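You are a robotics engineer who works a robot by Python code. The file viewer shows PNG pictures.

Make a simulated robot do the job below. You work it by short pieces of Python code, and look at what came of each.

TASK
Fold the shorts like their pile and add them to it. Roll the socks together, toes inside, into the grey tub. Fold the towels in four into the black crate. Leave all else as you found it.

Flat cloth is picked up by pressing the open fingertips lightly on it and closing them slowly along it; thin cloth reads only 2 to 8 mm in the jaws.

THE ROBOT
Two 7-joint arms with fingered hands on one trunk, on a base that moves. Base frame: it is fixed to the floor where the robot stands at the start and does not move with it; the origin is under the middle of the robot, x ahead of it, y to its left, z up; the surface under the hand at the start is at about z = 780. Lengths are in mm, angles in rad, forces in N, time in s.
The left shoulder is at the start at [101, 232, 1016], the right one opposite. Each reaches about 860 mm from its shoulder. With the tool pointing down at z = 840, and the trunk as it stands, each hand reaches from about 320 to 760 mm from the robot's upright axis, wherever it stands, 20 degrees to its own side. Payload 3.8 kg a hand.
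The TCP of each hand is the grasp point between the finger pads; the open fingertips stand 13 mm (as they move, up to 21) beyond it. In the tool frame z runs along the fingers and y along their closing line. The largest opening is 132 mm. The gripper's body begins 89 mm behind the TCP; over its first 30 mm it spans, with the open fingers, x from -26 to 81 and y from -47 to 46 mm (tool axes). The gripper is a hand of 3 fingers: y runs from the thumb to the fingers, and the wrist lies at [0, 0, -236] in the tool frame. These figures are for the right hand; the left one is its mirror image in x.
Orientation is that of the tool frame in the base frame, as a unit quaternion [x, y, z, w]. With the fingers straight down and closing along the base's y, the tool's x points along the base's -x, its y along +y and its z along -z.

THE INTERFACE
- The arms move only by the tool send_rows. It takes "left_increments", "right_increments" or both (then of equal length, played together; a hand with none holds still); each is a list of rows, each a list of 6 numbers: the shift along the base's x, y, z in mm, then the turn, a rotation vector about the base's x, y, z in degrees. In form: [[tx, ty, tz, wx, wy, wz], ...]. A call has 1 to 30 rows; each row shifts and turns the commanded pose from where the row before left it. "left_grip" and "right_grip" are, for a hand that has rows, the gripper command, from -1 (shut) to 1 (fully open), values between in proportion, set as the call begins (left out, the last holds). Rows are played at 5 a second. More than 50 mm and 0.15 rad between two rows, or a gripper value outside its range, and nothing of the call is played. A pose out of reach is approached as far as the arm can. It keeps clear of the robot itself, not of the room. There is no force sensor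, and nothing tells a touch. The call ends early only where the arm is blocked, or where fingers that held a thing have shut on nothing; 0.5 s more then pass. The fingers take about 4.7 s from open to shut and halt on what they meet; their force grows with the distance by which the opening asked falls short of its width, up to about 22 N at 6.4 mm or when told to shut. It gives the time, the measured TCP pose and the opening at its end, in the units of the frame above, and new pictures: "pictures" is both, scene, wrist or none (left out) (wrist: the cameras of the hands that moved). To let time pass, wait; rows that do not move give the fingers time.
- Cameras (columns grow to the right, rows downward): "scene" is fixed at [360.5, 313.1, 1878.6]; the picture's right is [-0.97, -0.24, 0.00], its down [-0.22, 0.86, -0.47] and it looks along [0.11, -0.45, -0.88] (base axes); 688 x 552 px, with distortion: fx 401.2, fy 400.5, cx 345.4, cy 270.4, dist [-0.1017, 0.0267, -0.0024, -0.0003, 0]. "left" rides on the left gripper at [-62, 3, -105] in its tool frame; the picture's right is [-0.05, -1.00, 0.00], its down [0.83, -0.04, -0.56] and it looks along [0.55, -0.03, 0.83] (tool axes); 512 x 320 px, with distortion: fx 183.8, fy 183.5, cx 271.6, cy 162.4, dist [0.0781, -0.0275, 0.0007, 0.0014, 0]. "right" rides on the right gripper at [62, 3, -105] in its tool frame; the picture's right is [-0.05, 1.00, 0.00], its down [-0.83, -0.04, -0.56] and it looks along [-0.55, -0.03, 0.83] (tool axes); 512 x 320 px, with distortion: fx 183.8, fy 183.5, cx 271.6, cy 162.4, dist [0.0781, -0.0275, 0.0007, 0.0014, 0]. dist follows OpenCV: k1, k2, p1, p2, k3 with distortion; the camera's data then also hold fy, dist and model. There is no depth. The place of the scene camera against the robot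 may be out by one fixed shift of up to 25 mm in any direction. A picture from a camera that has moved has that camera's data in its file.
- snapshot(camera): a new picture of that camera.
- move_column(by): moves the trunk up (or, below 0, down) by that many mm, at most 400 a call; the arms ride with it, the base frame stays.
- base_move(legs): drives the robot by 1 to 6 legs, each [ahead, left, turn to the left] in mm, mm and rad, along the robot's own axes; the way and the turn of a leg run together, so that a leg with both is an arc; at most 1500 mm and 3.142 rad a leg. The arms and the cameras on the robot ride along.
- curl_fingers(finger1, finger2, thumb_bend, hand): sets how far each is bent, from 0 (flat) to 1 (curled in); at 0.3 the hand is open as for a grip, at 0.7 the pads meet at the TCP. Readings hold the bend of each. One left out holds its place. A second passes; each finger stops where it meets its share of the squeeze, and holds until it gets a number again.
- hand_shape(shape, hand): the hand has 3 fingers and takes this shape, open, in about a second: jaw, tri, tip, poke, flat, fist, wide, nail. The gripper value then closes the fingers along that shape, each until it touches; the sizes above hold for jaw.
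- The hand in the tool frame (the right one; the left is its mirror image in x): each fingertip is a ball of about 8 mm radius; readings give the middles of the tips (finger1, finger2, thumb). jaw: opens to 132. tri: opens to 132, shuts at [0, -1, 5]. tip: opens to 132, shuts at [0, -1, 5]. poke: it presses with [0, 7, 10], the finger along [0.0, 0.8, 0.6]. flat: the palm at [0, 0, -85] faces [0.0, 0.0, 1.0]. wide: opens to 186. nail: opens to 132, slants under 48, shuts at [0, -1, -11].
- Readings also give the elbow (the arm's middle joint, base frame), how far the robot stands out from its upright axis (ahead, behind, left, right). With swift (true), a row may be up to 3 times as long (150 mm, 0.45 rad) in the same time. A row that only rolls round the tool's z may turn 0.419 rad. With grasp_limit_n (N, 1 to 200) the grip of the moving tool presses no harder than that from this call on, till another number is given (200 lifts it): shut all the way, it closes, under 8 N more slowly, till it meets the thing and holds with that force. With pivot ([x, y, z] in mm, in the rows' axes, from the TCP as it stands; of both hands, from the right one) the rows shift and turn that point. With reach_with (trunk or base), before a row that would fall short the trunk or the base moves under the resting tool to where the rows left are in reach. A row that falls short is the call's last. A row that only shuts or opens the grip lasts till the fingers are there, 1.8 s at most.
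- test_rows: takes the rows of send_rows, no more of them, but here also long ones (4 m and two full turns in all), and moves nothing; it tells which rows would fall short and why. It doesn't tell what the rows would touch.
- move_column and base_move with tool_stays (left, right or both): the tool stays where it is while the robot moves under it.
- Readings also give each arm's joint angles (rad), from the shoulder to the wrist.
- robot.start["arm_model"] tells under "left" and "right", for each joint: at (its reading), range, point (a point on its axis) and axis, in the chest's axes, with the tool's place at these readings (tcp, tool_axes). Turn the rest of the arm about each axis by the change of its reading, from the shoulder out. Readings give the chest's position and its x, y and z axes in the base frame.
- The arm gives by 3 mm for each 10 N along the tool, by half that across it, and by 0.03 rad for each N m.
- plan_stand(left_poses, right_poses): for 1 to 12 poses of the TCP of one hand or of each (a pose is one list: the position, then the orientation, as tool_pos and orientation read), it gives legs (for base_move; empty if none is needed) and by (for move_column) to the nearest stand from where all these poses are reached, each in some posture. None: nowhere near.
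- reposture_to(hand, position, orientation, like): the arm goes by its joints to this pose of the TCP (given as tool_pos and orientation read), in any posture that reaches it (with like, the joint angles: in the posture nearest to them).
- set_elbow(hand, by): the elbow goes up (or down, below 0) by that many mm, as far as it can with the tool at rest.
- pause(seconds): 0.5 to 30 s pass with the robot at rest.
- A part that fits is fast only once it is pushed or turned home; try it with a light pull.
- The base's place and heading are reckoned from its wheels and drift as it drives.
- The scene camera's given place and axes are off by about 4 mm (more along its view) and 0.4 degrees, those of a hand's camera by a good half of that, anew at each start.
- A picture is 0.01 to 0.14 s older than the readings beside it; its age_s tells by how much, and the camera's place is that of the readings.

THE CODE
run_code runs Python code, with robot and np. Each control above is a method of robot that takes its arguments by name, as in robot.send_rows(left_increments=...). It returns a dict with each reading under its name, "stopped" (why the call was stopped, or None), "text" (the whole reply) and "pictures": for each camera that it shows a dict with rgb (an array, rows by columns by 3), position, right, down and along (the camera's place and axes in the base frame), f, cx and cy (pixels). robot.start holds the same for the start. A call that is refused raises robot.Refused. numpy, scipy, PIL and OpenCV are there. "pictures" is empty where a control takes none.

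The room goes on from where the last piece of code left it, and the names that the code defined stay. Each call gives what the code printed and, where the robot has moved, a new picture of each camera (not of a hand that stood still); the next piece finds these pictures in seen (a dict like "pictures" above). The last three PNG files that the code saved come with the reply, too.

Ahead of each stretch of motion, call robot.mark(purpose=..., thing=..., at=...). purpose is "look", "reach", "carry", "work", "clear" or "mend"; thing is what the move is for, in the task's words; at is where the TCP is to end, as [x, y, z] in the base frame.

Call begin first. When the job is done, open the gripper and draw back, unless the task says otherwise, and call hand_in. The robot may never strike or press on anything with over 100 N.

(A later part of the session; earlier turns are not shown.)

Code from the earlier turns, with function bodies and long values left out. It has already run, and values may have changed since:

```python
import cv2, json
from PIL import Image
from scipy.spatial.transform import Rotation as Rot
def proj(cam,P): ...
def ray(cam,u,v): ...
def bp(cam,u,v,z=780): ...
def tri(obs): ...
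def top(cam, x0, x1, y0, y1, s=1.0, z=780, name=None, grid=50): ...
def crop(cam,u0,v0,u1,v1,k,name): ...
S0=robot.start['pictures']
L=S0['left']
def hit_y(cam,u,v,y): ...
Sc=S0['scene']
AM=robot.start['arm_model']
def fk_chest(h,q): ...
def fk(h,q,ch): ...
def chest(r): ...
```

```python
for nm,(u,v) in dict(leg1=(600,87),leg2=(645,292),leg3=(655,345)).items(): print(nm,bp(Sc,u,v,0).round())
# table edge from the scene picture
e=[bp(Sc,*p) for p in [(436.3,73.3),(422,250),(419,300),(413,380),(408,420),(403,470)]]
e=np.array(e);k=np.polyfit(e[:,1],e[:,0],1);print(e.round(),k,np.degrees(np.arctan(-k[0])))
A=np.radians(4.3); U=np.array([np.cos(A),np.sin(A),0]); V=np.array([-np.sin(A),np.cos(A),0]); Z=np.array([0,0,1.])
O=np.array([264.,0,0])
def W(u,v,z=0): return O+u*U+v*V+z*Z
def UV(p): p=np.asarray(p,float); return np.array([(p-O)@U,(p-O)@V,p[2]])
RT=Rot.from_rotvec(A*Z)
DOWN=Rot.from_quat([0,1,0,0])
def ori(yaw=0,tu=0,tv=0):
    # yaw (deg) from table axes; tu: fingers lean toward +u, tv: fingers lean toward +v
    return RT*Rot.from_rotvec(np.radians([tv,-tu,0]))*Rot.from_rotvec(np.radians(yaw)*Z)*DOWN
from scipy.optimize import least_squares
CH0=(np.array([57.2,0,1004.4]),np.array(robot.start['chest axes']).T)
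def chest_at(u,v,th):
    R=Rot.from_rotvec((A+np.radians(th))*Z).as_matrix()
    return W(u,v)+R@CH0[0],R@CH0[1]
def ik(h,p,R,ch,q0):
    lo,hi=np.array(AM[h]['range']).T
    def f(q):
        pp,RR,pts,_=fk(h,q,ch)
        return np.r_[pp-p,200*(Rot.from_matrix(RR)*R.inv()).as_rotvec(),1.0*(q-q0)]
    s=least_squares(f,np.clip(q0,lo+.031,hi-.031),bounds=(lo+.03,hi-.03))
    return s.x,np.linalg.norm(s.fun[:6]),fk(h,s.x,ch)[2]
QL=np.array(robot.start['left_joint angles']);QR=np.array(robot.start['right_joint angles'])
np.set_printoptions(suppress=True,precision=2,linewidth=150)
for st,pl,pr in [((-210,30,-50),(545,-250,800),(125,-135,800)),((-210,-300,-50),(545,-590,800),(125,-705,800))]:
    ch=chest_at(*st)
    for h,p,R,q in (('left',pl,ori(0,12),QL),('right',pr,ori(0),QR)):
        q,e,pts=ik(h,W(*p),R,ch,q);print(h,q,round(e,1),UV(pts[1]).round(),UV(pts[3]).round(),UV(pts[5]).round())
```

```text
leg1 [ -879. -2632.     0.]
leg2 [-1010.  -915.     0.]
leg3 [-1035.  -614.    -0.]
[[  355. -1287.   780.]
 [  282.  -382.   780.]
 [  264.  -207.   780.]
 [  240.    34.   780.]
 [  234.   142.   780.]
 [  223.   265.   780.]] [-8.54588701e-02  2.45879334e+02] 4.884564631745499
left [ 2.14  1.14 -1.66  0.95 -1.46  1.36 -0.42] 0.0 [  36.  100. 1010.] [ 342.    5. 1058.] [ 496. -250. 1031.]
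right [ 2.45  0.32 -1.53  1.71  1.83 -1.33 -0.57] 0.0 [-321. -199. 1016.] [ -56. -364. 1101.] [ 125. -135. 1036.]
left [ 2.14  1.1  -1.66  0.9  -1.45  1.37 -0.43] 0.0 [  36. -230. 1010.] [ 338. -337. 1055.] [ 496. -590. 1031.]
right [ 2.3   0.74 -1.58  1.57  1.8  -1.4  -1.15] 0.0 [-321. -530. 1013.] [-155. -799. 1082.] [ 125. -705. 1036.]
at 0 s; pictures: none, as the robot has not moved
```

```python
A=np.radians(4.7); U=np.array([np.cos(A),np.sin(A),0]); V=np.array([-np.sin(A),np.cos(A),0]); O=np.array([260.,0,0]); RT=Rot.from_rotvec(A*Z)
SOFF=np.array([11.,8.,0])
def sc(pic=None):
    c=dict(pic if pic is not None else robot.snapshot(camera='scene')['pictures']['scene']); c['position']=c['position']+SOFF; return c
last=robot.start
def upd(r):
    global last
    last=r; return r
def show(r=None,hs=('left','right')):
    r=r or last
    print('t',r['clock'],'stopped',r['stopped'],'base',r['robot x, y, heading'],'chest',r['chest position'])
    for h in hs:
        if h+'_tool_pos' in r:
            print(' ',h,'uvz',UV(r[h+'_tool_pos']).round(1),'w',r[h+'_width'],'q',np.round(r[h+'_joint angles'],2),'tips',r[h+'_fingertips'])
def leg_to(u,v,th):
    x,y,hd=last['robot x, y, heading']; p=W(u,v); dth=A+np.radians(th)-hd
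    d=Rot.from_rotvec(-(hd+dth/2)*Z).apply(p-np.array([x,y,0]))/np.sinc(dth/2/np.pi)
    return [float(d[0]),float(d[1]),float(dth)]
leg=leg_to(-212,25,-50);print(leg,W(-212,25))
robot.mark(purpose='reach',thing='shorts',at=W(545,-250,800).tolist())
r=upd(robot.base_move(legs=[leg]));print(r['text'])
```

```text
[44.036307766040025, 25.824385434686754, -0.7926341511534313] [46.66  7.54  0.  ]
clock: 2.6
left_tool_pos: [533.0, -230.4, 953.1]
left_orientation: [0.375, 0.927, 0.002, -0.002]
left_width: 132.0
left_shape: jaw
left_bend: [0.3, 0.3, 0.3]
left_fingertips: [[-11.7, 74.1, 5.0], [11.9, 74.3, 5.2], [-0.1, -75.0, 4.2]]
left_joint angles: [2.45, 1.222, -1.452, 1.716, -1.162, 1.702, -0.518]
left_elbow: [580.9, 60.0, 1139.9]
right_tool_pos: [202.9, -405.7, 1004.6]
right_orientation: [0.378, 0.926, 0.004, 0.001]
right_width: 132.0
right_shape: jaw
right_bend: [0.3, 0.3, 0.3]
right_fingertips: [[11.9, 74.3, 5.0], [-11.3, 74.3, 4.7], [0.8, -74.0, 4.3]]
right_joint angles: [2.667, 1.428, -1.449, 2.044, 2.197, -1.745, -0.34]
right_elbow: [-68.9, -513.0, 1169.8]
trunk travel left (down, up): [-303.0, 179.0]
robot x, y, heading: [51.9, 6.7, -0.776]
stands out: [600.0, 290.0, 480.0, 520.0]
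chest position: [89.1, -31.4, 1004.3]
chest axes: [[0.6021, -0.5927, -0.5349], [0.7015, 0.7127, -0.0001], [0.3813, -0.3752, 0.8449]]
at 3 s; pictures: scene, right, left
```

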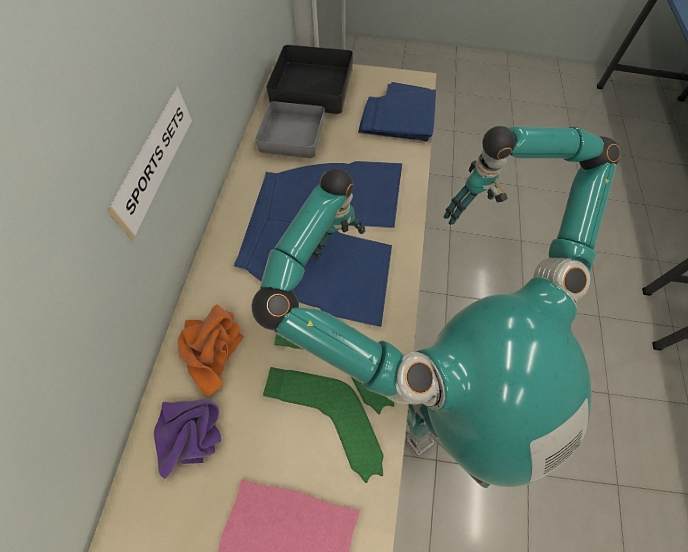

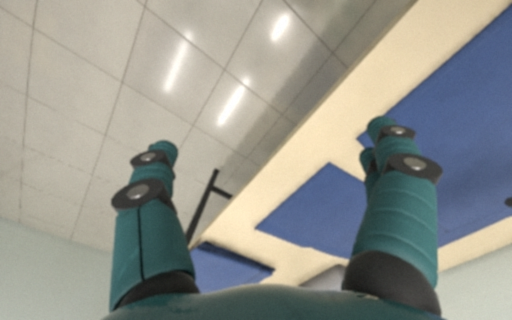

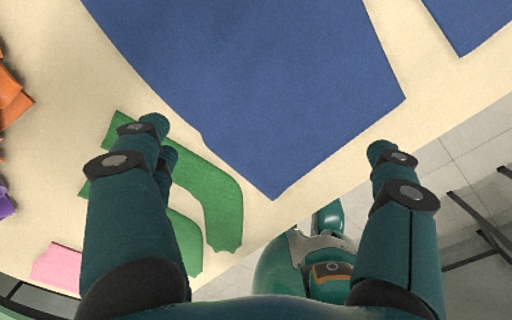

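```python
def topT(cam,u0,u1,v0,v1,s=1.0,z=780,name=None,grid=50,gain=1.0):
    H=int((u1-u0)*s);Wd=int((v1-v0)*s)
    a,b=np.meshgrid(u1-(np.arange(H)+.5)/s,v1-(np.arange(Wd)+.5)/s,indexing='ij')
    P=O+a[...,None]*U+b[...,None]*V+z*Z
    uv=np.nan_to_num(proj(cam,P),nan=-99).astype(np.float32)
    im=cv2.remap(np.ascontiguousarray(cam['rgb']),uv[...,0],uv[...,1],cv2.INTER_CUBIC)
    if gain!=1: im=np.clip(im.astype(float)*gain,0,255).astype(np.uint8)
    if grid:
        ov=im.copy()
        for x in range(int(np.ceil(u0/grid)*grid),int(u1),grid):
            r=int((u1-x)*s);cv2.line(ov,(0,r),(Wd,r),(255,255,255),1)
        for y in range(int(np.ceil(v0/grid)*grid),int(v1),grid):
            c=int((v1-y)*s);cv2.line(ov,(c,0),(c,H),(255,255,255),1)
        im=cv2.addWeighted(im,.83,ov,.17,0)
        g2=grid*2 if grid*s<60 else grid
        for x in range(int(np.ceil(u0/g2)*g2),int(u1),g2):
            cv2.putText(im,str(x),(2,int((u1-x)*s)+4),0,.4,(255,0,0),1)
        for y in range(int(np.ceil(v0/g2)*g2),int(v1),g2):
            cv2.putText(im,str(y),(int((v1-y)*s)-14,12),0,.4,(255,0,0),1)
    if name: Image.fromarray(im).save(name)
    return im
def avg_scene(n=6):
    cs=[sc() for _ in range(n)]; c=cs[-1]; c['rgb']=np.mean([x['rgb'].astype(float) for x in cs],0).round().astype(np.uint8); return c
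S1=dict(seen); S1['scene']=avg_scene()
topT(S1['scene'],-50,720,-1320,700,0.9,name='a.png')
im=S1['scene']['rgb'][70:150,345:450].astype(float)
Image.fromarray(np.clip(im*1.8,0,255).astype(np.uint8)).resize((1260,960),Image.BICUBIC).save('b.png')
topT(S1['left'],-50,720,-600,700,1,name='c.png')
print(last['clock'],robot.snapshot(camera='left').get('clock'))
```

```text
2.6 None
at 3 s; pictures: a.png, b.png, c.png
```

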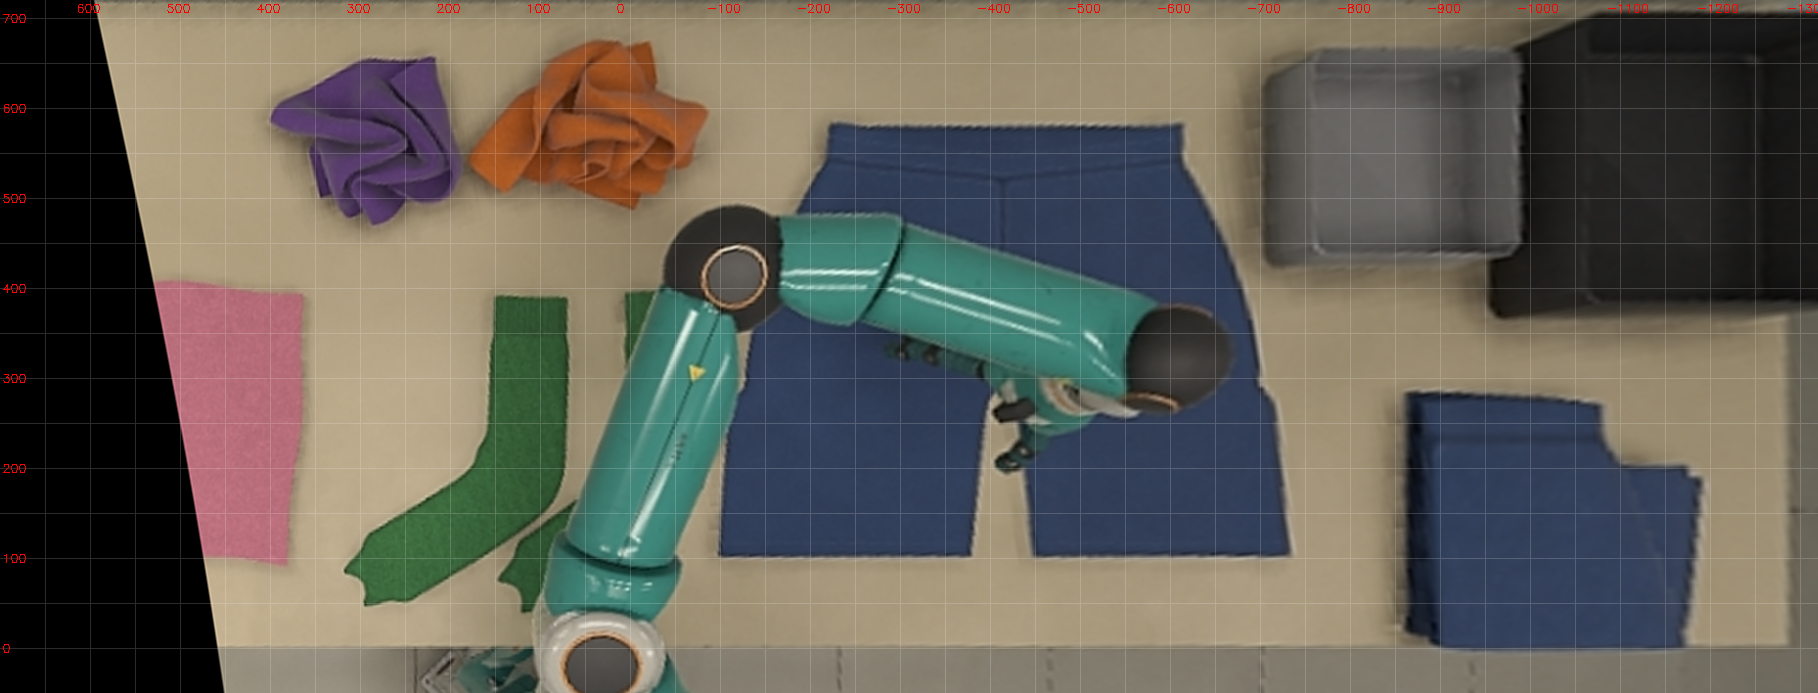

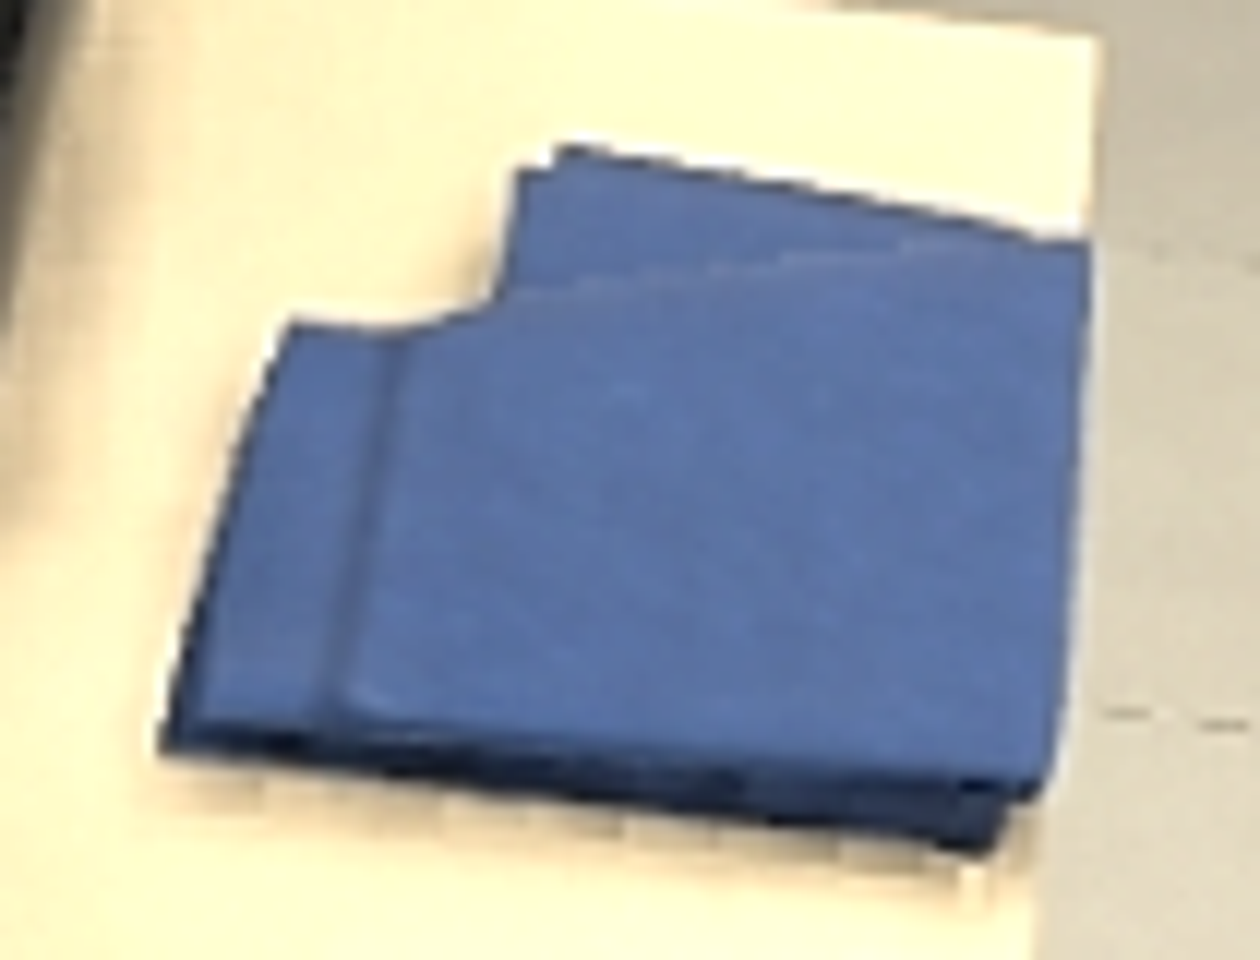

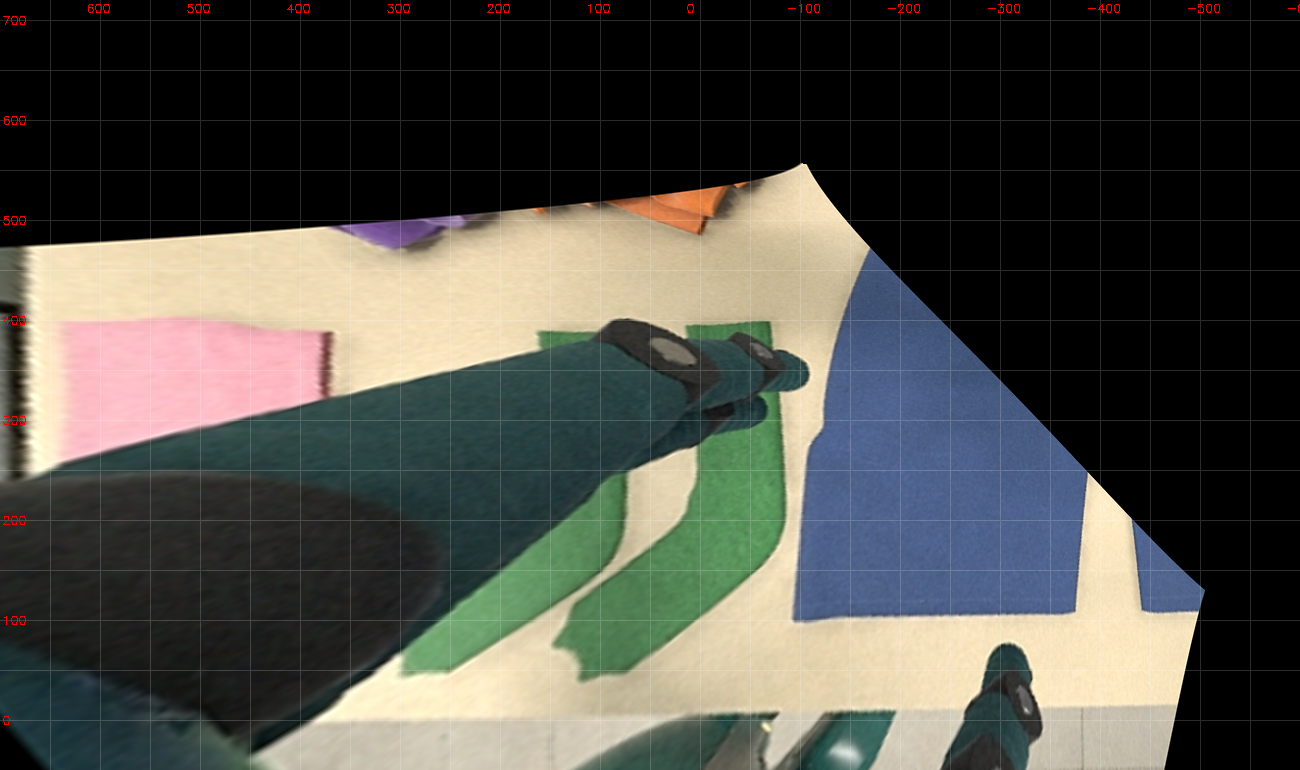

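```python
from scipy.interpolate import PchipInterpolator
from scipy.spatial.transform import Slerp
cmd={}
def sync(hs=('left','right')):
    for h in hs: cmd[h]=(np.array(last[h+'_tool_pos'],float),Rot.from_quat(last[h+'_orientation']))
def G(w): return float(np.clip(2*w/132-1,-1,1))
def plan(left=None,right=None,v=40,wmax=0.12,n=None,ease=True,start=None):
    st=start or cmd
    keys={}
    for h,k in (('left',left),('right',right)):
        if k is None: continue
        ks=[st[h]]
        for it in k:
            p,R=it if isinstance(it,tuple) else (it,None)
            ks.append((ks[-1][0] if p is None else np.array(p,float),ks[-1][1] if R is None else R))
        keys[h]=ks
    def seg(ks): return np.array([max(np.linalg.norm(b[0]-a[0])/v,(b[1]*a[1].inv()).magnitude()/wmax,1e-3) for a,b in zip(ks,ks[1:])])
    segs={h:seg(k) for h,k in keys.items()}
    if len(keys)==2 and len(keys['left'])==len(keys['right']):
        m=np.maximum(segs['left'],segs['right']);segs={h:m for h in keys}
    tot=max(s.sum() for s in segs.values())
    N=n or max(1,int(np.ceil(tot+(1.5 if ease else 0))))
    while True:
        w=np.ones(N)
        if ease and N>=4: w[0]=.45;w[-1]=.35;w[1]=.85;w[-2]=.75
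        t=np.r_[0,np.cumsum(w)]/w.sum()
        out={};ok=True
        for h,ks in keys.items():
            s=np.r_[0,np.cumsum(segs[h])];s/=s[-1]
            P=np.array([k[0] for k in ks]);tt=np.clip(t,0,1)
            Puv=np.array([UV(p) for p in P])
            pp=PchipInterpolator(s,Puv)(tt) if len(ks)>2 else Puv[0]+tt[:,None]*(Puv[1]-Puv[0])
            pp=np.array([W(*p) for p in pp])
            RR=Slerp(s,Rot.concatenate([k[1] for k in ks]))(tt)
            dp=np.diff(pp,axis=0);dr=(RR[1:]*RR[:-1].inv()).as_rotvec()
            if np.linalg.norm(dp,axis=1).max()>49 or np.linalg.norm(dr,axis=1).max()>.147: ok=False
            out[h]=np.c_[dp,np.degrees(dr)]
        if ok: return out
        N+=1
def advance(st,h,rows):
    p,R=st[h]
    for r in rows: p=p+np.array(r[:3]);R=Rot.from_rotvec(np.radians(r[3:]))*R
    st[h]=(p,R)
def play(rows,lg=None,rg=None,quiet=False,**kw):
    N=len(next(iter(rows.values())))
    for i in range(0,N,30):
        a={h+'_increments':np.asarray(r)[i:i+30].tolist() for h,r in rows.items()}
        if i==0:
            if lg is not None:a['left_grip']=G(lg)
            if rg is not None:a['right_grip']=G(rg)
        r=upd(robot.send_rows(**a,**kw))
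        for h in rows: advance(cmd,h,np.asarray(rows[h])[i:i+30])
        if r['stopped']: print('STOPPED',r['stopped']);break
    if not quiet:
        for h in rows:
            e=UV(r[h+'_tool_pos'])-UV(cmd[h][0]);er=(Rot.from_quat(r[h+'_orientation'])*cmd[h][1].inv()).as_rotvec()
            print(f"t={r['clock']} N={N} {h} uvz={UV(r[h+'_tool_pos']).round(1)} err={e.round(1)} {np.degrees(er).round(1)} w={r[h+'_width']} q={np.round(r[h+'_joint angles'],2)} tips={r[h+'_fingertips']}")
    return r
def test(rows):
    N=len(next(iter(rows.values())))
    if N>30:
        k=int(np.ceil(N/30));rr={}
        for h,r in rows.items():
            o=[]
            for i in range(0,N,k):
                R=Rot.identity()
                for x in r[i:i+k]: R=Rot.from_rotvec(np.radians(x[3:]))*R
                o.append(np.r_[r[i:i+k,:3].sum(0),np.degrees(R.as_rotvec())])
            rr[h]=np.array(o)
        rows=rr
    return robot.test_rows(**{h+'_increments':np.asarray(r).tolist() for h,r in rows.items()})
def cat(*ps):
    return {h:np.vstack([p[h] for p in ps]) for h in ps[0]}
sync()
rows=plan(left=[(W(520,-264,870),ori(0,10)),(W(552,-266,825),ori(0,10))],right=[(W(90,-180,880),ori(0)),(W(130,-146,825),ori(0))])
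t=test(rows);print(t)
```

```text
{'stopped': None, 'text': 'every row is in reach\nleft fingertips at the last pose, as now bent (base frame): [[839.0, -145.0, 822.0], [815.0, -147.0, 818.0], [839.0, -295.0, 821.0]]\nright fingertips at the last pose, as now bent (base frame): [[383.0, -62.0, 820.0], [407.0, -60.0, 820.0], [408.0, -210.0, 821.0]]', 'every row is in reach': '', 'left fingertips at the last pose, as now bent (base frame)': [[839.0, -145.0, 822.0], [815.0, -147.0, 818.0], [839.0, -295.0, 821.0]], 'right fingertips at the last pose, as now bent (base frame)': [[383.0, -62.0, 820.0], [407.0, -60.0, 820.0], [408.0, -210.0, 821.0]], 'pictures': {}}
at 3 s; pictures: scene
```

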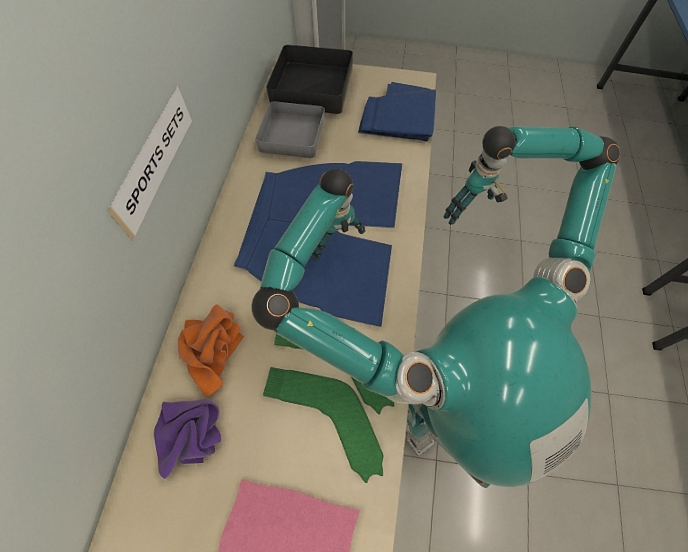

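```python
robot.mark(purpose='reach',thing='shorts',at=W(552,-266,800).tolist())
r=play(rows,lg=52,rg=52)
```

```text
t=5.7 N=12 left uvz=[ 552.6 -266.7  825.7] err=[ 0.6 -0.7  0.7] [-0.   0.  -0.3] w=51.5 q=[ 2.14  1.01 -1.58  0.7  -1.46  1.46 -0.56] tips=[[-11.5, 34.2, 5.8], [11.4, 34.3, 5.6], [-0.2, -35.5, 3.8]]
t=5.7 N=12 right uvz=[ 129.7 -146.1  825.4] err=[-0.3 -0.1  0.4] [-0.1 -0.1 -0.1] w=51.3 q=[ 2.49  0.35 -1.51  1.7   1.88 -1.35 -0.6 ] tips=[[11.8, 33.8, 5.0], [-11.3, 33.4, 4.2], [-0.3, -35.1, 4.0]]
at 6 s; pictures: scene, right, left
```

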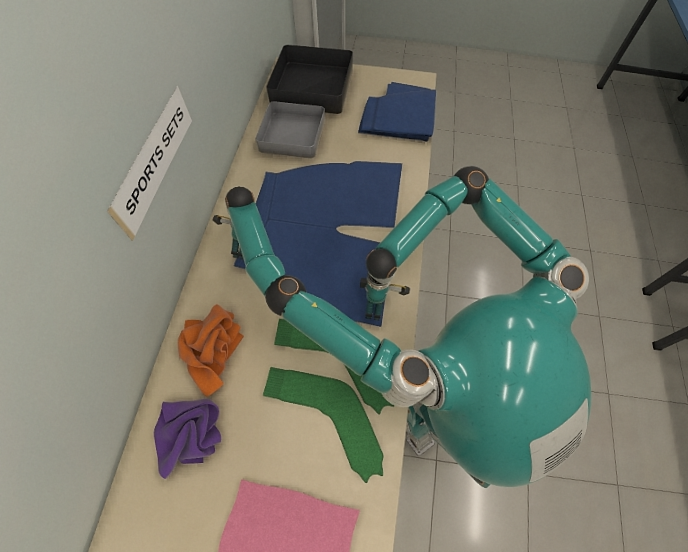

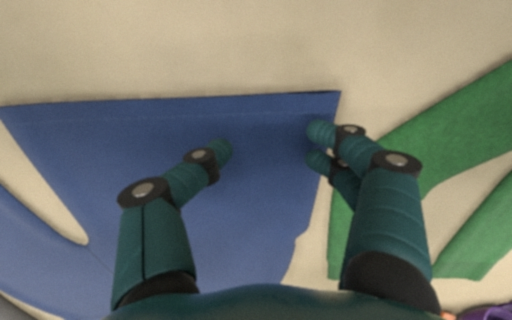

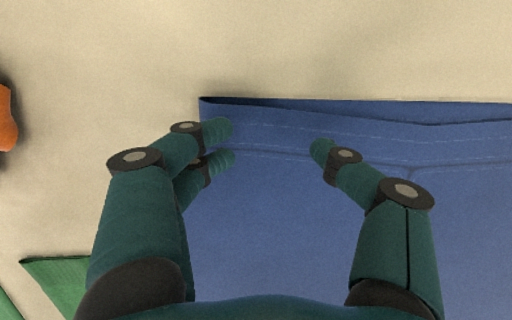

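```python
S2=dict(seen)
crop(S2['left'],150,60,450,220,4,'a.png');crop(S2['right'],150,60,450,220,4,'b.png')
def corner(cam,u,v,w=4):
    g=cam['rgb'].astype(np.float32); g=g[...,0]-g[...,2]*.5
    p=cv2.cornerSubPix(g,np.array([[[u,v]]],np.float32),(w,w),(-1,-1),(3,50,.01))[0,0]; return (cam,float(p[0]),float(p[1]))
for nm,obs in dict(hem=[corner(S0['right'],334,59),corner(S2['right'],341,90),corner(S1['left'],273,201)],
                   heminner=[corner(S0['right'],160,82),corner(S1['left'],406,98),(S2['right'],-1,106)],
                   cuff=[corner(S0['right'],336,196),corner(S1['left'],117,109),corner(S2['left'],19,262),corner(S2['right'],328,278)]).items():
    p,res=tri(obs);print(nm,UV(p),res,[UV(bp(*o,z=782)).round(1) for o in obs],[np.round(o[1:],1) for o in obs])
print(UV(bp(S2['left'],199,97,784)),UV(bp(S2['left'],199,97,795)))
```

```text
hem [102.03 -95.87 784.92] [1.7, 2.2, 0.6] [array([101.3, -96.5, 782. ]), array([103.9, -92.8, 782. ]), array([100.2, -94.5, 782. ])] [array([334.3,  58.5]), array([340.8,  90.6]), array([272. , 200.7])]
heminner [ 102.03 -379.52  769.07] [3.7, 1.3, 3.8] [array([  98.2, -375.3,  782. ]), array([ 109.9, -374.9,  782. ]), array([ 101.9, -357.3,  782. ])] [array([158.9,  82. ]), array([405.6,  97.8]), array([ -1, 106])]
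cuff [410.   -60.18 783.05] [17.7, 13.7, 42.1, 12.3] [array([394.8, -76.6, 782. ]), array([397.9, -71.6, 782. ]), array([390.9,  17. , 782. ]), array([392.1, -72.4, 782. ])] [array([335.4, 195.9]), array([116.1, 109.3]), array([ 17.7, 261.3]), array([327. , 277.9])]
[ 581.4  -208.77  784.  ] [ 582.42 -212.68  795.  ]
at 6 s; pictures: a.png, b.png
```

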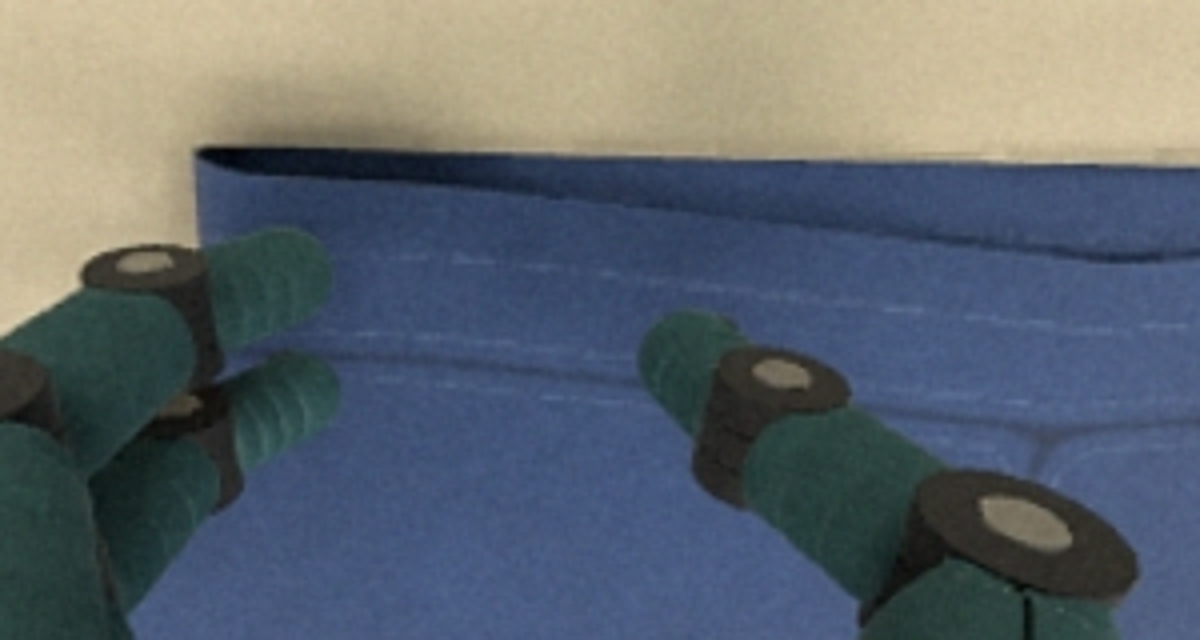

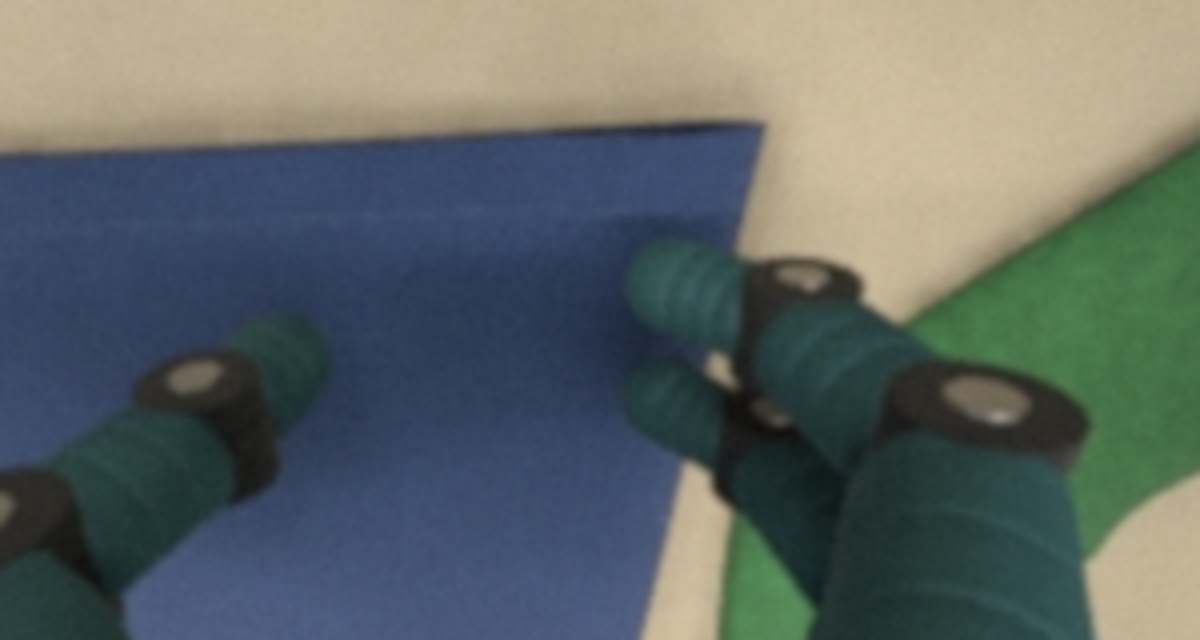

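```python
r=play(plan(left=[W(552,-254,797)],right=[W(130,-138,796)],v=12))
```

```text
t=7.0 N=5 left uvz=[ 552.4 -254.   797.1] err=[ 0.4 -0.   0.1] [-0.   0.  -0.3] w=51.5 q=[ 2.09  1.07 -1.58  0.81 -1.47  1.41 -0.51] tips=[[-11.5, 34.2, 5.8], [11.4, 34.3, 5.6], [-0.2, -35.5, 3.8]]
t=7.0 N=5 right uvz=[ 129.9 -138.2  797.5] err=[-0.1 -0.2  1.5] [ 0.  -0.1 -0.1] w=51.3 q=[ 2.45  0.32 -1.54  1.7   1.83 -1.31 -0.57] tips=[[11.9, 33.4, 4.8], [-11.3, 33.4, 4.2], [-0.3, -35.1, 4.0]]
at 7 s; pictures: scene, right, left
```

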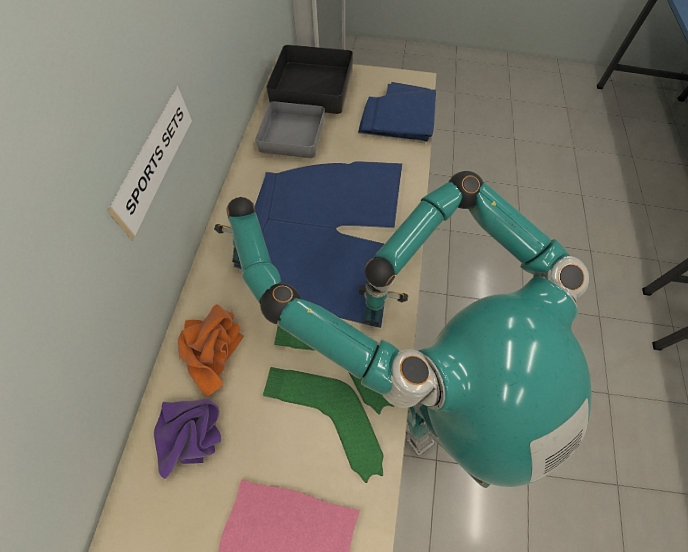

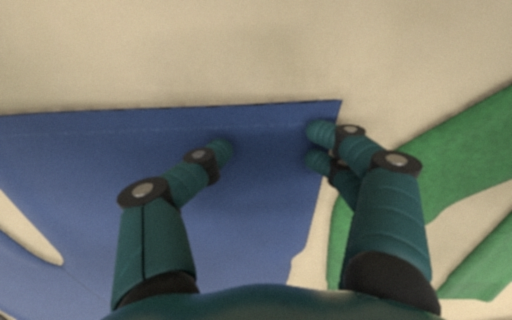

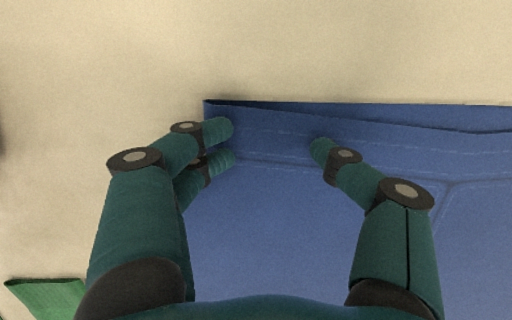

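```python
r=play(plan(left=[W(552,-254,793)],right=[W(130,-138,794.5)],n=1))
```

```text
t=7.5 N=1 left uvz=[ 552.3 -253.9  793.6] err=[0.3 0.1 0.6] [ 0.1  0.  -0.3] w=51.5 q=[ 2.09  1.07 -1.58  0.81 -1.47  1.4  -0.51] tips=[[-11.5, 34.2, 5.8], [11.4, 34.3, 5.6], [-0.2, -35.5, 3.8]]
t=7.5 N=1 right uvz=[ 130.3 -137.9  796.7] err=[0.3 0.1 2.2] [ 0.2 -0.1 -0.1] w=51.7 q=[ 2.44  0.32 -1.54  1.7   1.83 -1.31 -0.57] tips=[[11.9, 33.4, 4.8], [-12.1, 33.1, 5.4], [-0.3, -35.1, 4.0]]
at 7 s; pictures: scene, left
```

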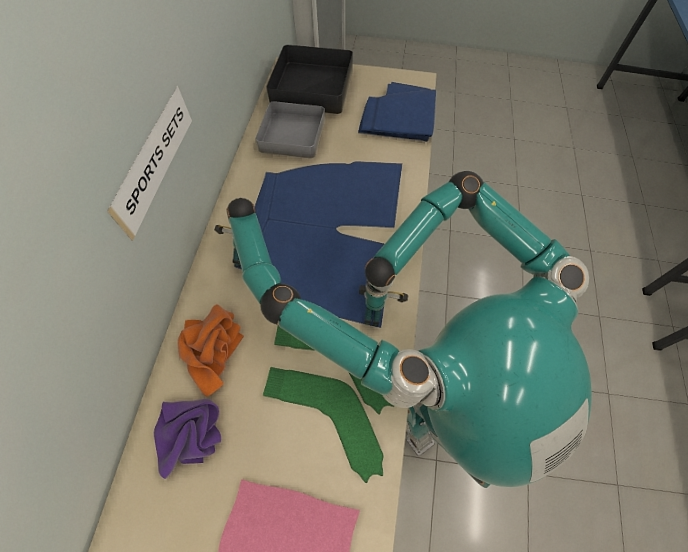

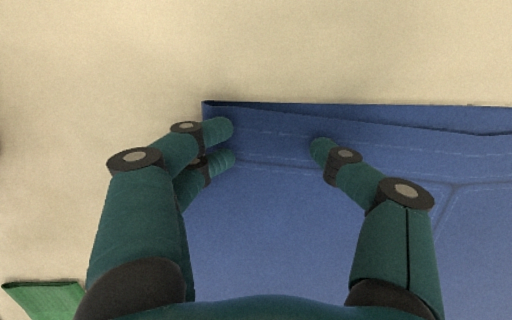

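```python
r=play(plan(left=[W(552,-254,790)],n=1))
```

```text
t=8.1 N=1 left uvz=[ 552.  -254.5  792.5] err=[ 0.  -0.5  2.5] [ 0.2  0.  -0.4] w=51.9 q=[ 2.09  1.06 -1.58  0.8  -1.47  1.4  -0.52] tips=[[-11.5, 34.2, 5.8], [11.9, 33.8, 5.1], [-0.2, -35.5, 3.8]]
at 8 s; pictures: scene
```

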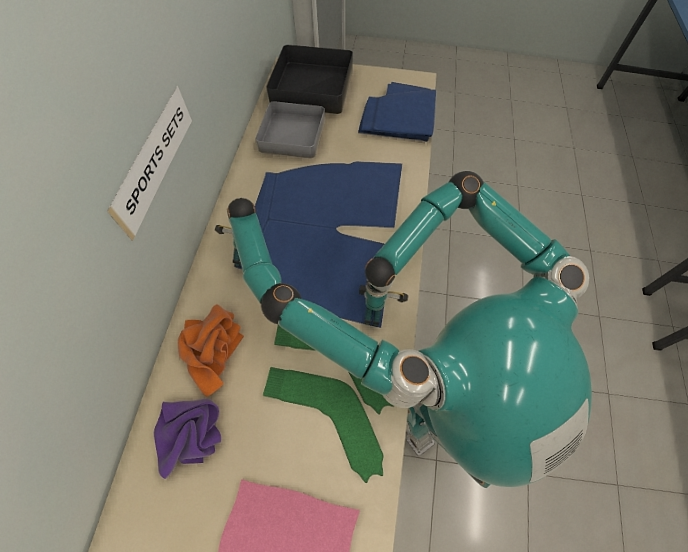

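```python
robot.mark(purpose='work',thing='shorts',at=W(552,-275,792).tolist())
rows=plan(left=[(W(552,-256,789.3),ori(0,10,2)),(W(552,-275,789.3),ori(0,10,2))],right=[(W(130,-140,794.3),ori(0,0,.5)),(W(130,-159,794.3),ori(0,0,.5))],n=9,ease=False,wmax=.5)
rows=cat(rows,{h:np.zeros((2,6)) for h in rows})
r=play(rows,lg=0,rg=0)
```

```text
t=10.8 N=11 left uvz=[ 551.1 -274.9  792.6] err=[-0.9  0.1  3.3] [ 0.1 -0.2  0. ] w=0.4 q=[ 2.1   0.93 -1.59  0.6  -1.47  1.44 -0.58] tips=[[-12.8, 6.8, 5.9], [12.0, 12.0, 5.8], [0.0, -11.9, 4.3]]
t=10.8 N=11 right uvz=[ 130.5 -158.2  797.4] err=[0.5 0.8 3.1] [ 0.1 -0.4 -0.2] w=0.0 q=[ 2.44  0.37 -1.56  1.72  1.84 -1.3  -0.62] tips=[[12.3, 4.9, 5.8], [-11.3, 6.1, 4.8], [0.5, -10.8, 4.7]]
at 11 s; pictures: scene, right, left
```

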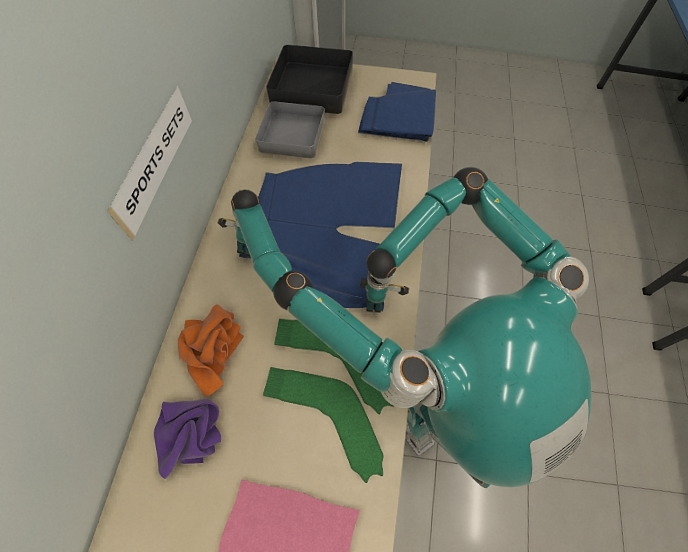

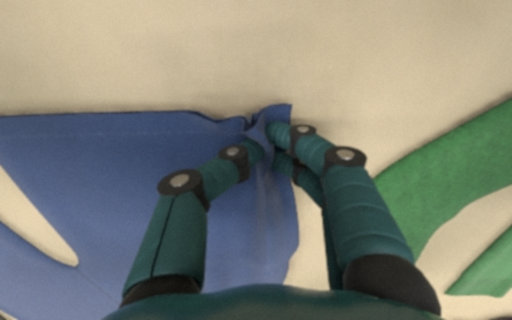

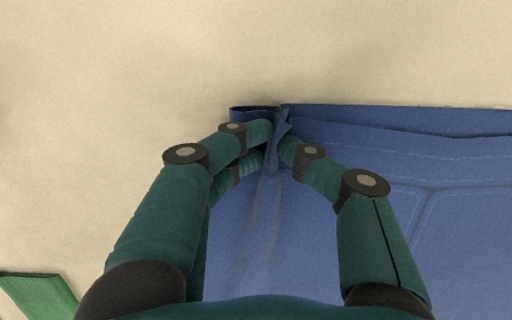

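```python
robot.mark(purpose='work',thing='shorts',at=W(552,-532,805).tolist())
rows=plan(left=[(W(550,-283,825),ori(0,10,-4)),(W(545,-323,876),ori(0,10,-18))],right=[(W(131,-172,850),ori(0)),(W(128,-228,944),ori(0))],v=28)
t=test(rows);print(t['text'][:200])
if 'every row is in reach' in t: r=play(rows)
```

```text
every row is in reach
left fingertips at the last pose, as now bent (base frame): [[843.0, -271.0, 870.0], [819.0, -270.0, 866.0], [831.0, -289.0, 875.0]]
right fingertips at the last pose, as now ben
t=13.1 N=8 left uvz=[ 545.1 -323.6  876.4] err=[ 0.1 -0.6  0.4] [ 0.1 -0.1 -0.1] w=1.1 q=[ 2.18  1.1  -1.5   0.82 -1.37  1.28 -0.51] tips=[[-12.8, 6.8, 5.9], [12.2, 8.8, 4.2], [0.5, -10.0, 4.1]]
t=13.1 N=8 right uvz=[ 127.6 -228.7  944.7] err=[-0.4 -0.7  0.7] [0.1 0.2 0. ] w=0.0 q=[ 2.58  0.57 -1.39  1.59  2.04 -1.59 -0.85] tips=[[12.6, 5.3, 5.0], [-12.2, 4.5, 5.1], [0.2, -9.6, 4.2]]
at 13 s; pictures: scene, right, left
```

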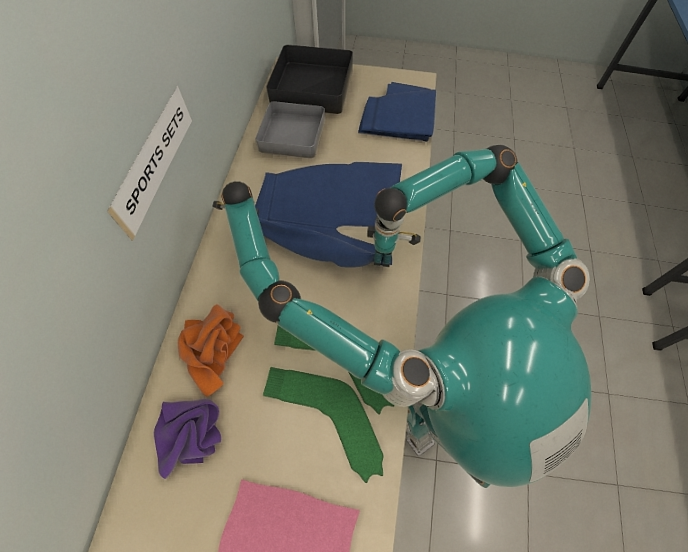

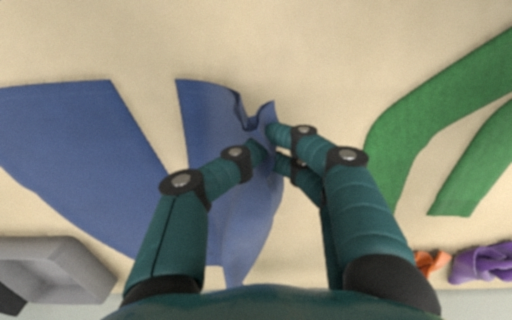

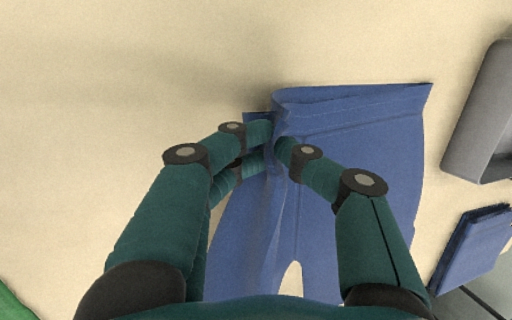

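```python
def base_uv():
    x,y,hd=last['robot x, y, heading'];p=UV([x,y,0]);return p[0],p[1],np.degrees(hd-A)
def drive(u,v,th,stays=None,quiet=False):
    before={h:(np.array(last[h+'_tool_pos']),Rot.from_quat(last[h+'_orientation'])) for h in ('left','right')}
    kw={'tool_stays':stays} if stays else {}
    r=upd(robot.base_move(legs=[leg_to(u,v,th)],**kw)); sync()
    if not quiet:
        print('t',r['clock'],'stopped',r['stopped'],'base',np.round(base_uv(),1),'chest z',r['chest position'][2])
        for h in ('left','right'): print('  ',h,UV(r[h+'_tool_pos']).round(1),r[h+'_width'],np.round(r[h+'_joint angles'],2))
    return r
print(base_uv())
th=base_uv()[2]
r=drive(-187,-175,th,stays='left')
if not r['stopped']: r=drive(-187,-335,th)
```

```text
(np.float64(-206.75158845033036), np.float64(23.72068028672936), np.float64(-49.27611646117805))
t 17.7 stopped None base [-195.  -177.   -49.6] chest z 1004.6
   left [ 540.2 -325.1  876.7] 1.1 [ 2.08  1.76 -1.45  1.56 -1.35  1.23 -0.44]
   right [ 141.8 -426.8  944.6] 0.0 [ 2.58  0.57 -1.39  1.59  2.04 -1.59 -0.85]
t 19.7 stopped None base [-187.  -326.2  -49.3] chest z 1004.6
   left [ 547.3 -477.   876.2] 1.1 [ 2.08  1.76 -1.45  1.56 -1.35  1.23 -0.44]
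   right [ 149.8 -579.6  944.2] 0.0 [ 2.58  0.57 -1.4   1.59  2.04 -1.59 -0.85]
at 20 s; pictures: scene, right, left
```

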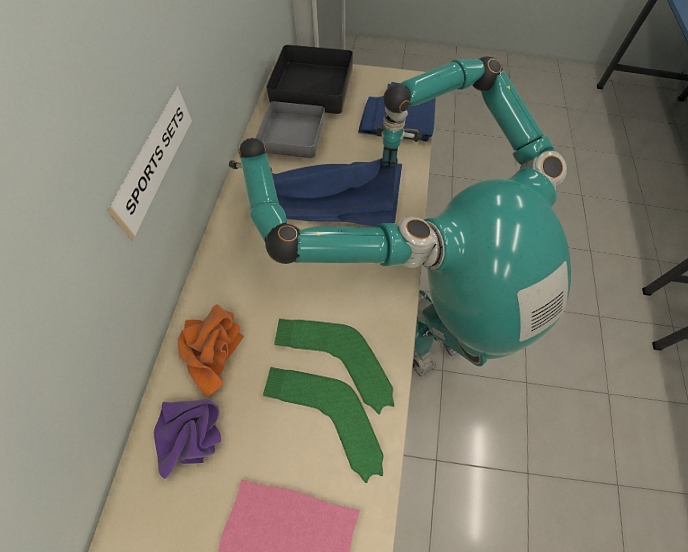

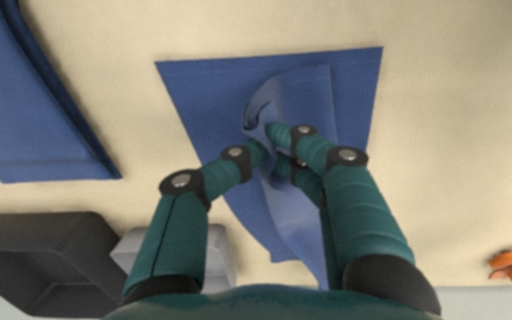

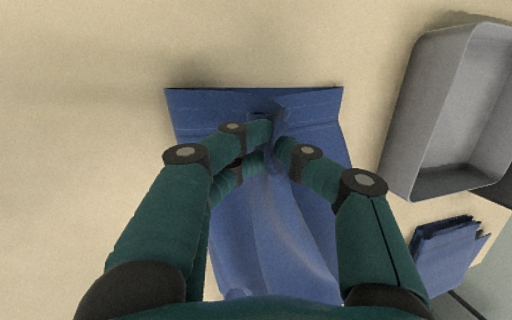

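```python
S3=dict(seen)
topT(S3['left'],0,720,-1000,-250,1.3,z=782,name='a.png');topT(S3['right'],-50,720,-1200,-250,1.2,z=782,name='b.png');topT(sc(S3['scene']),-50,720,-1200,-250,1.2,z=782,name='c.png')
```

```text
at 20 s; pictures: a.png, b.png, c.png
```

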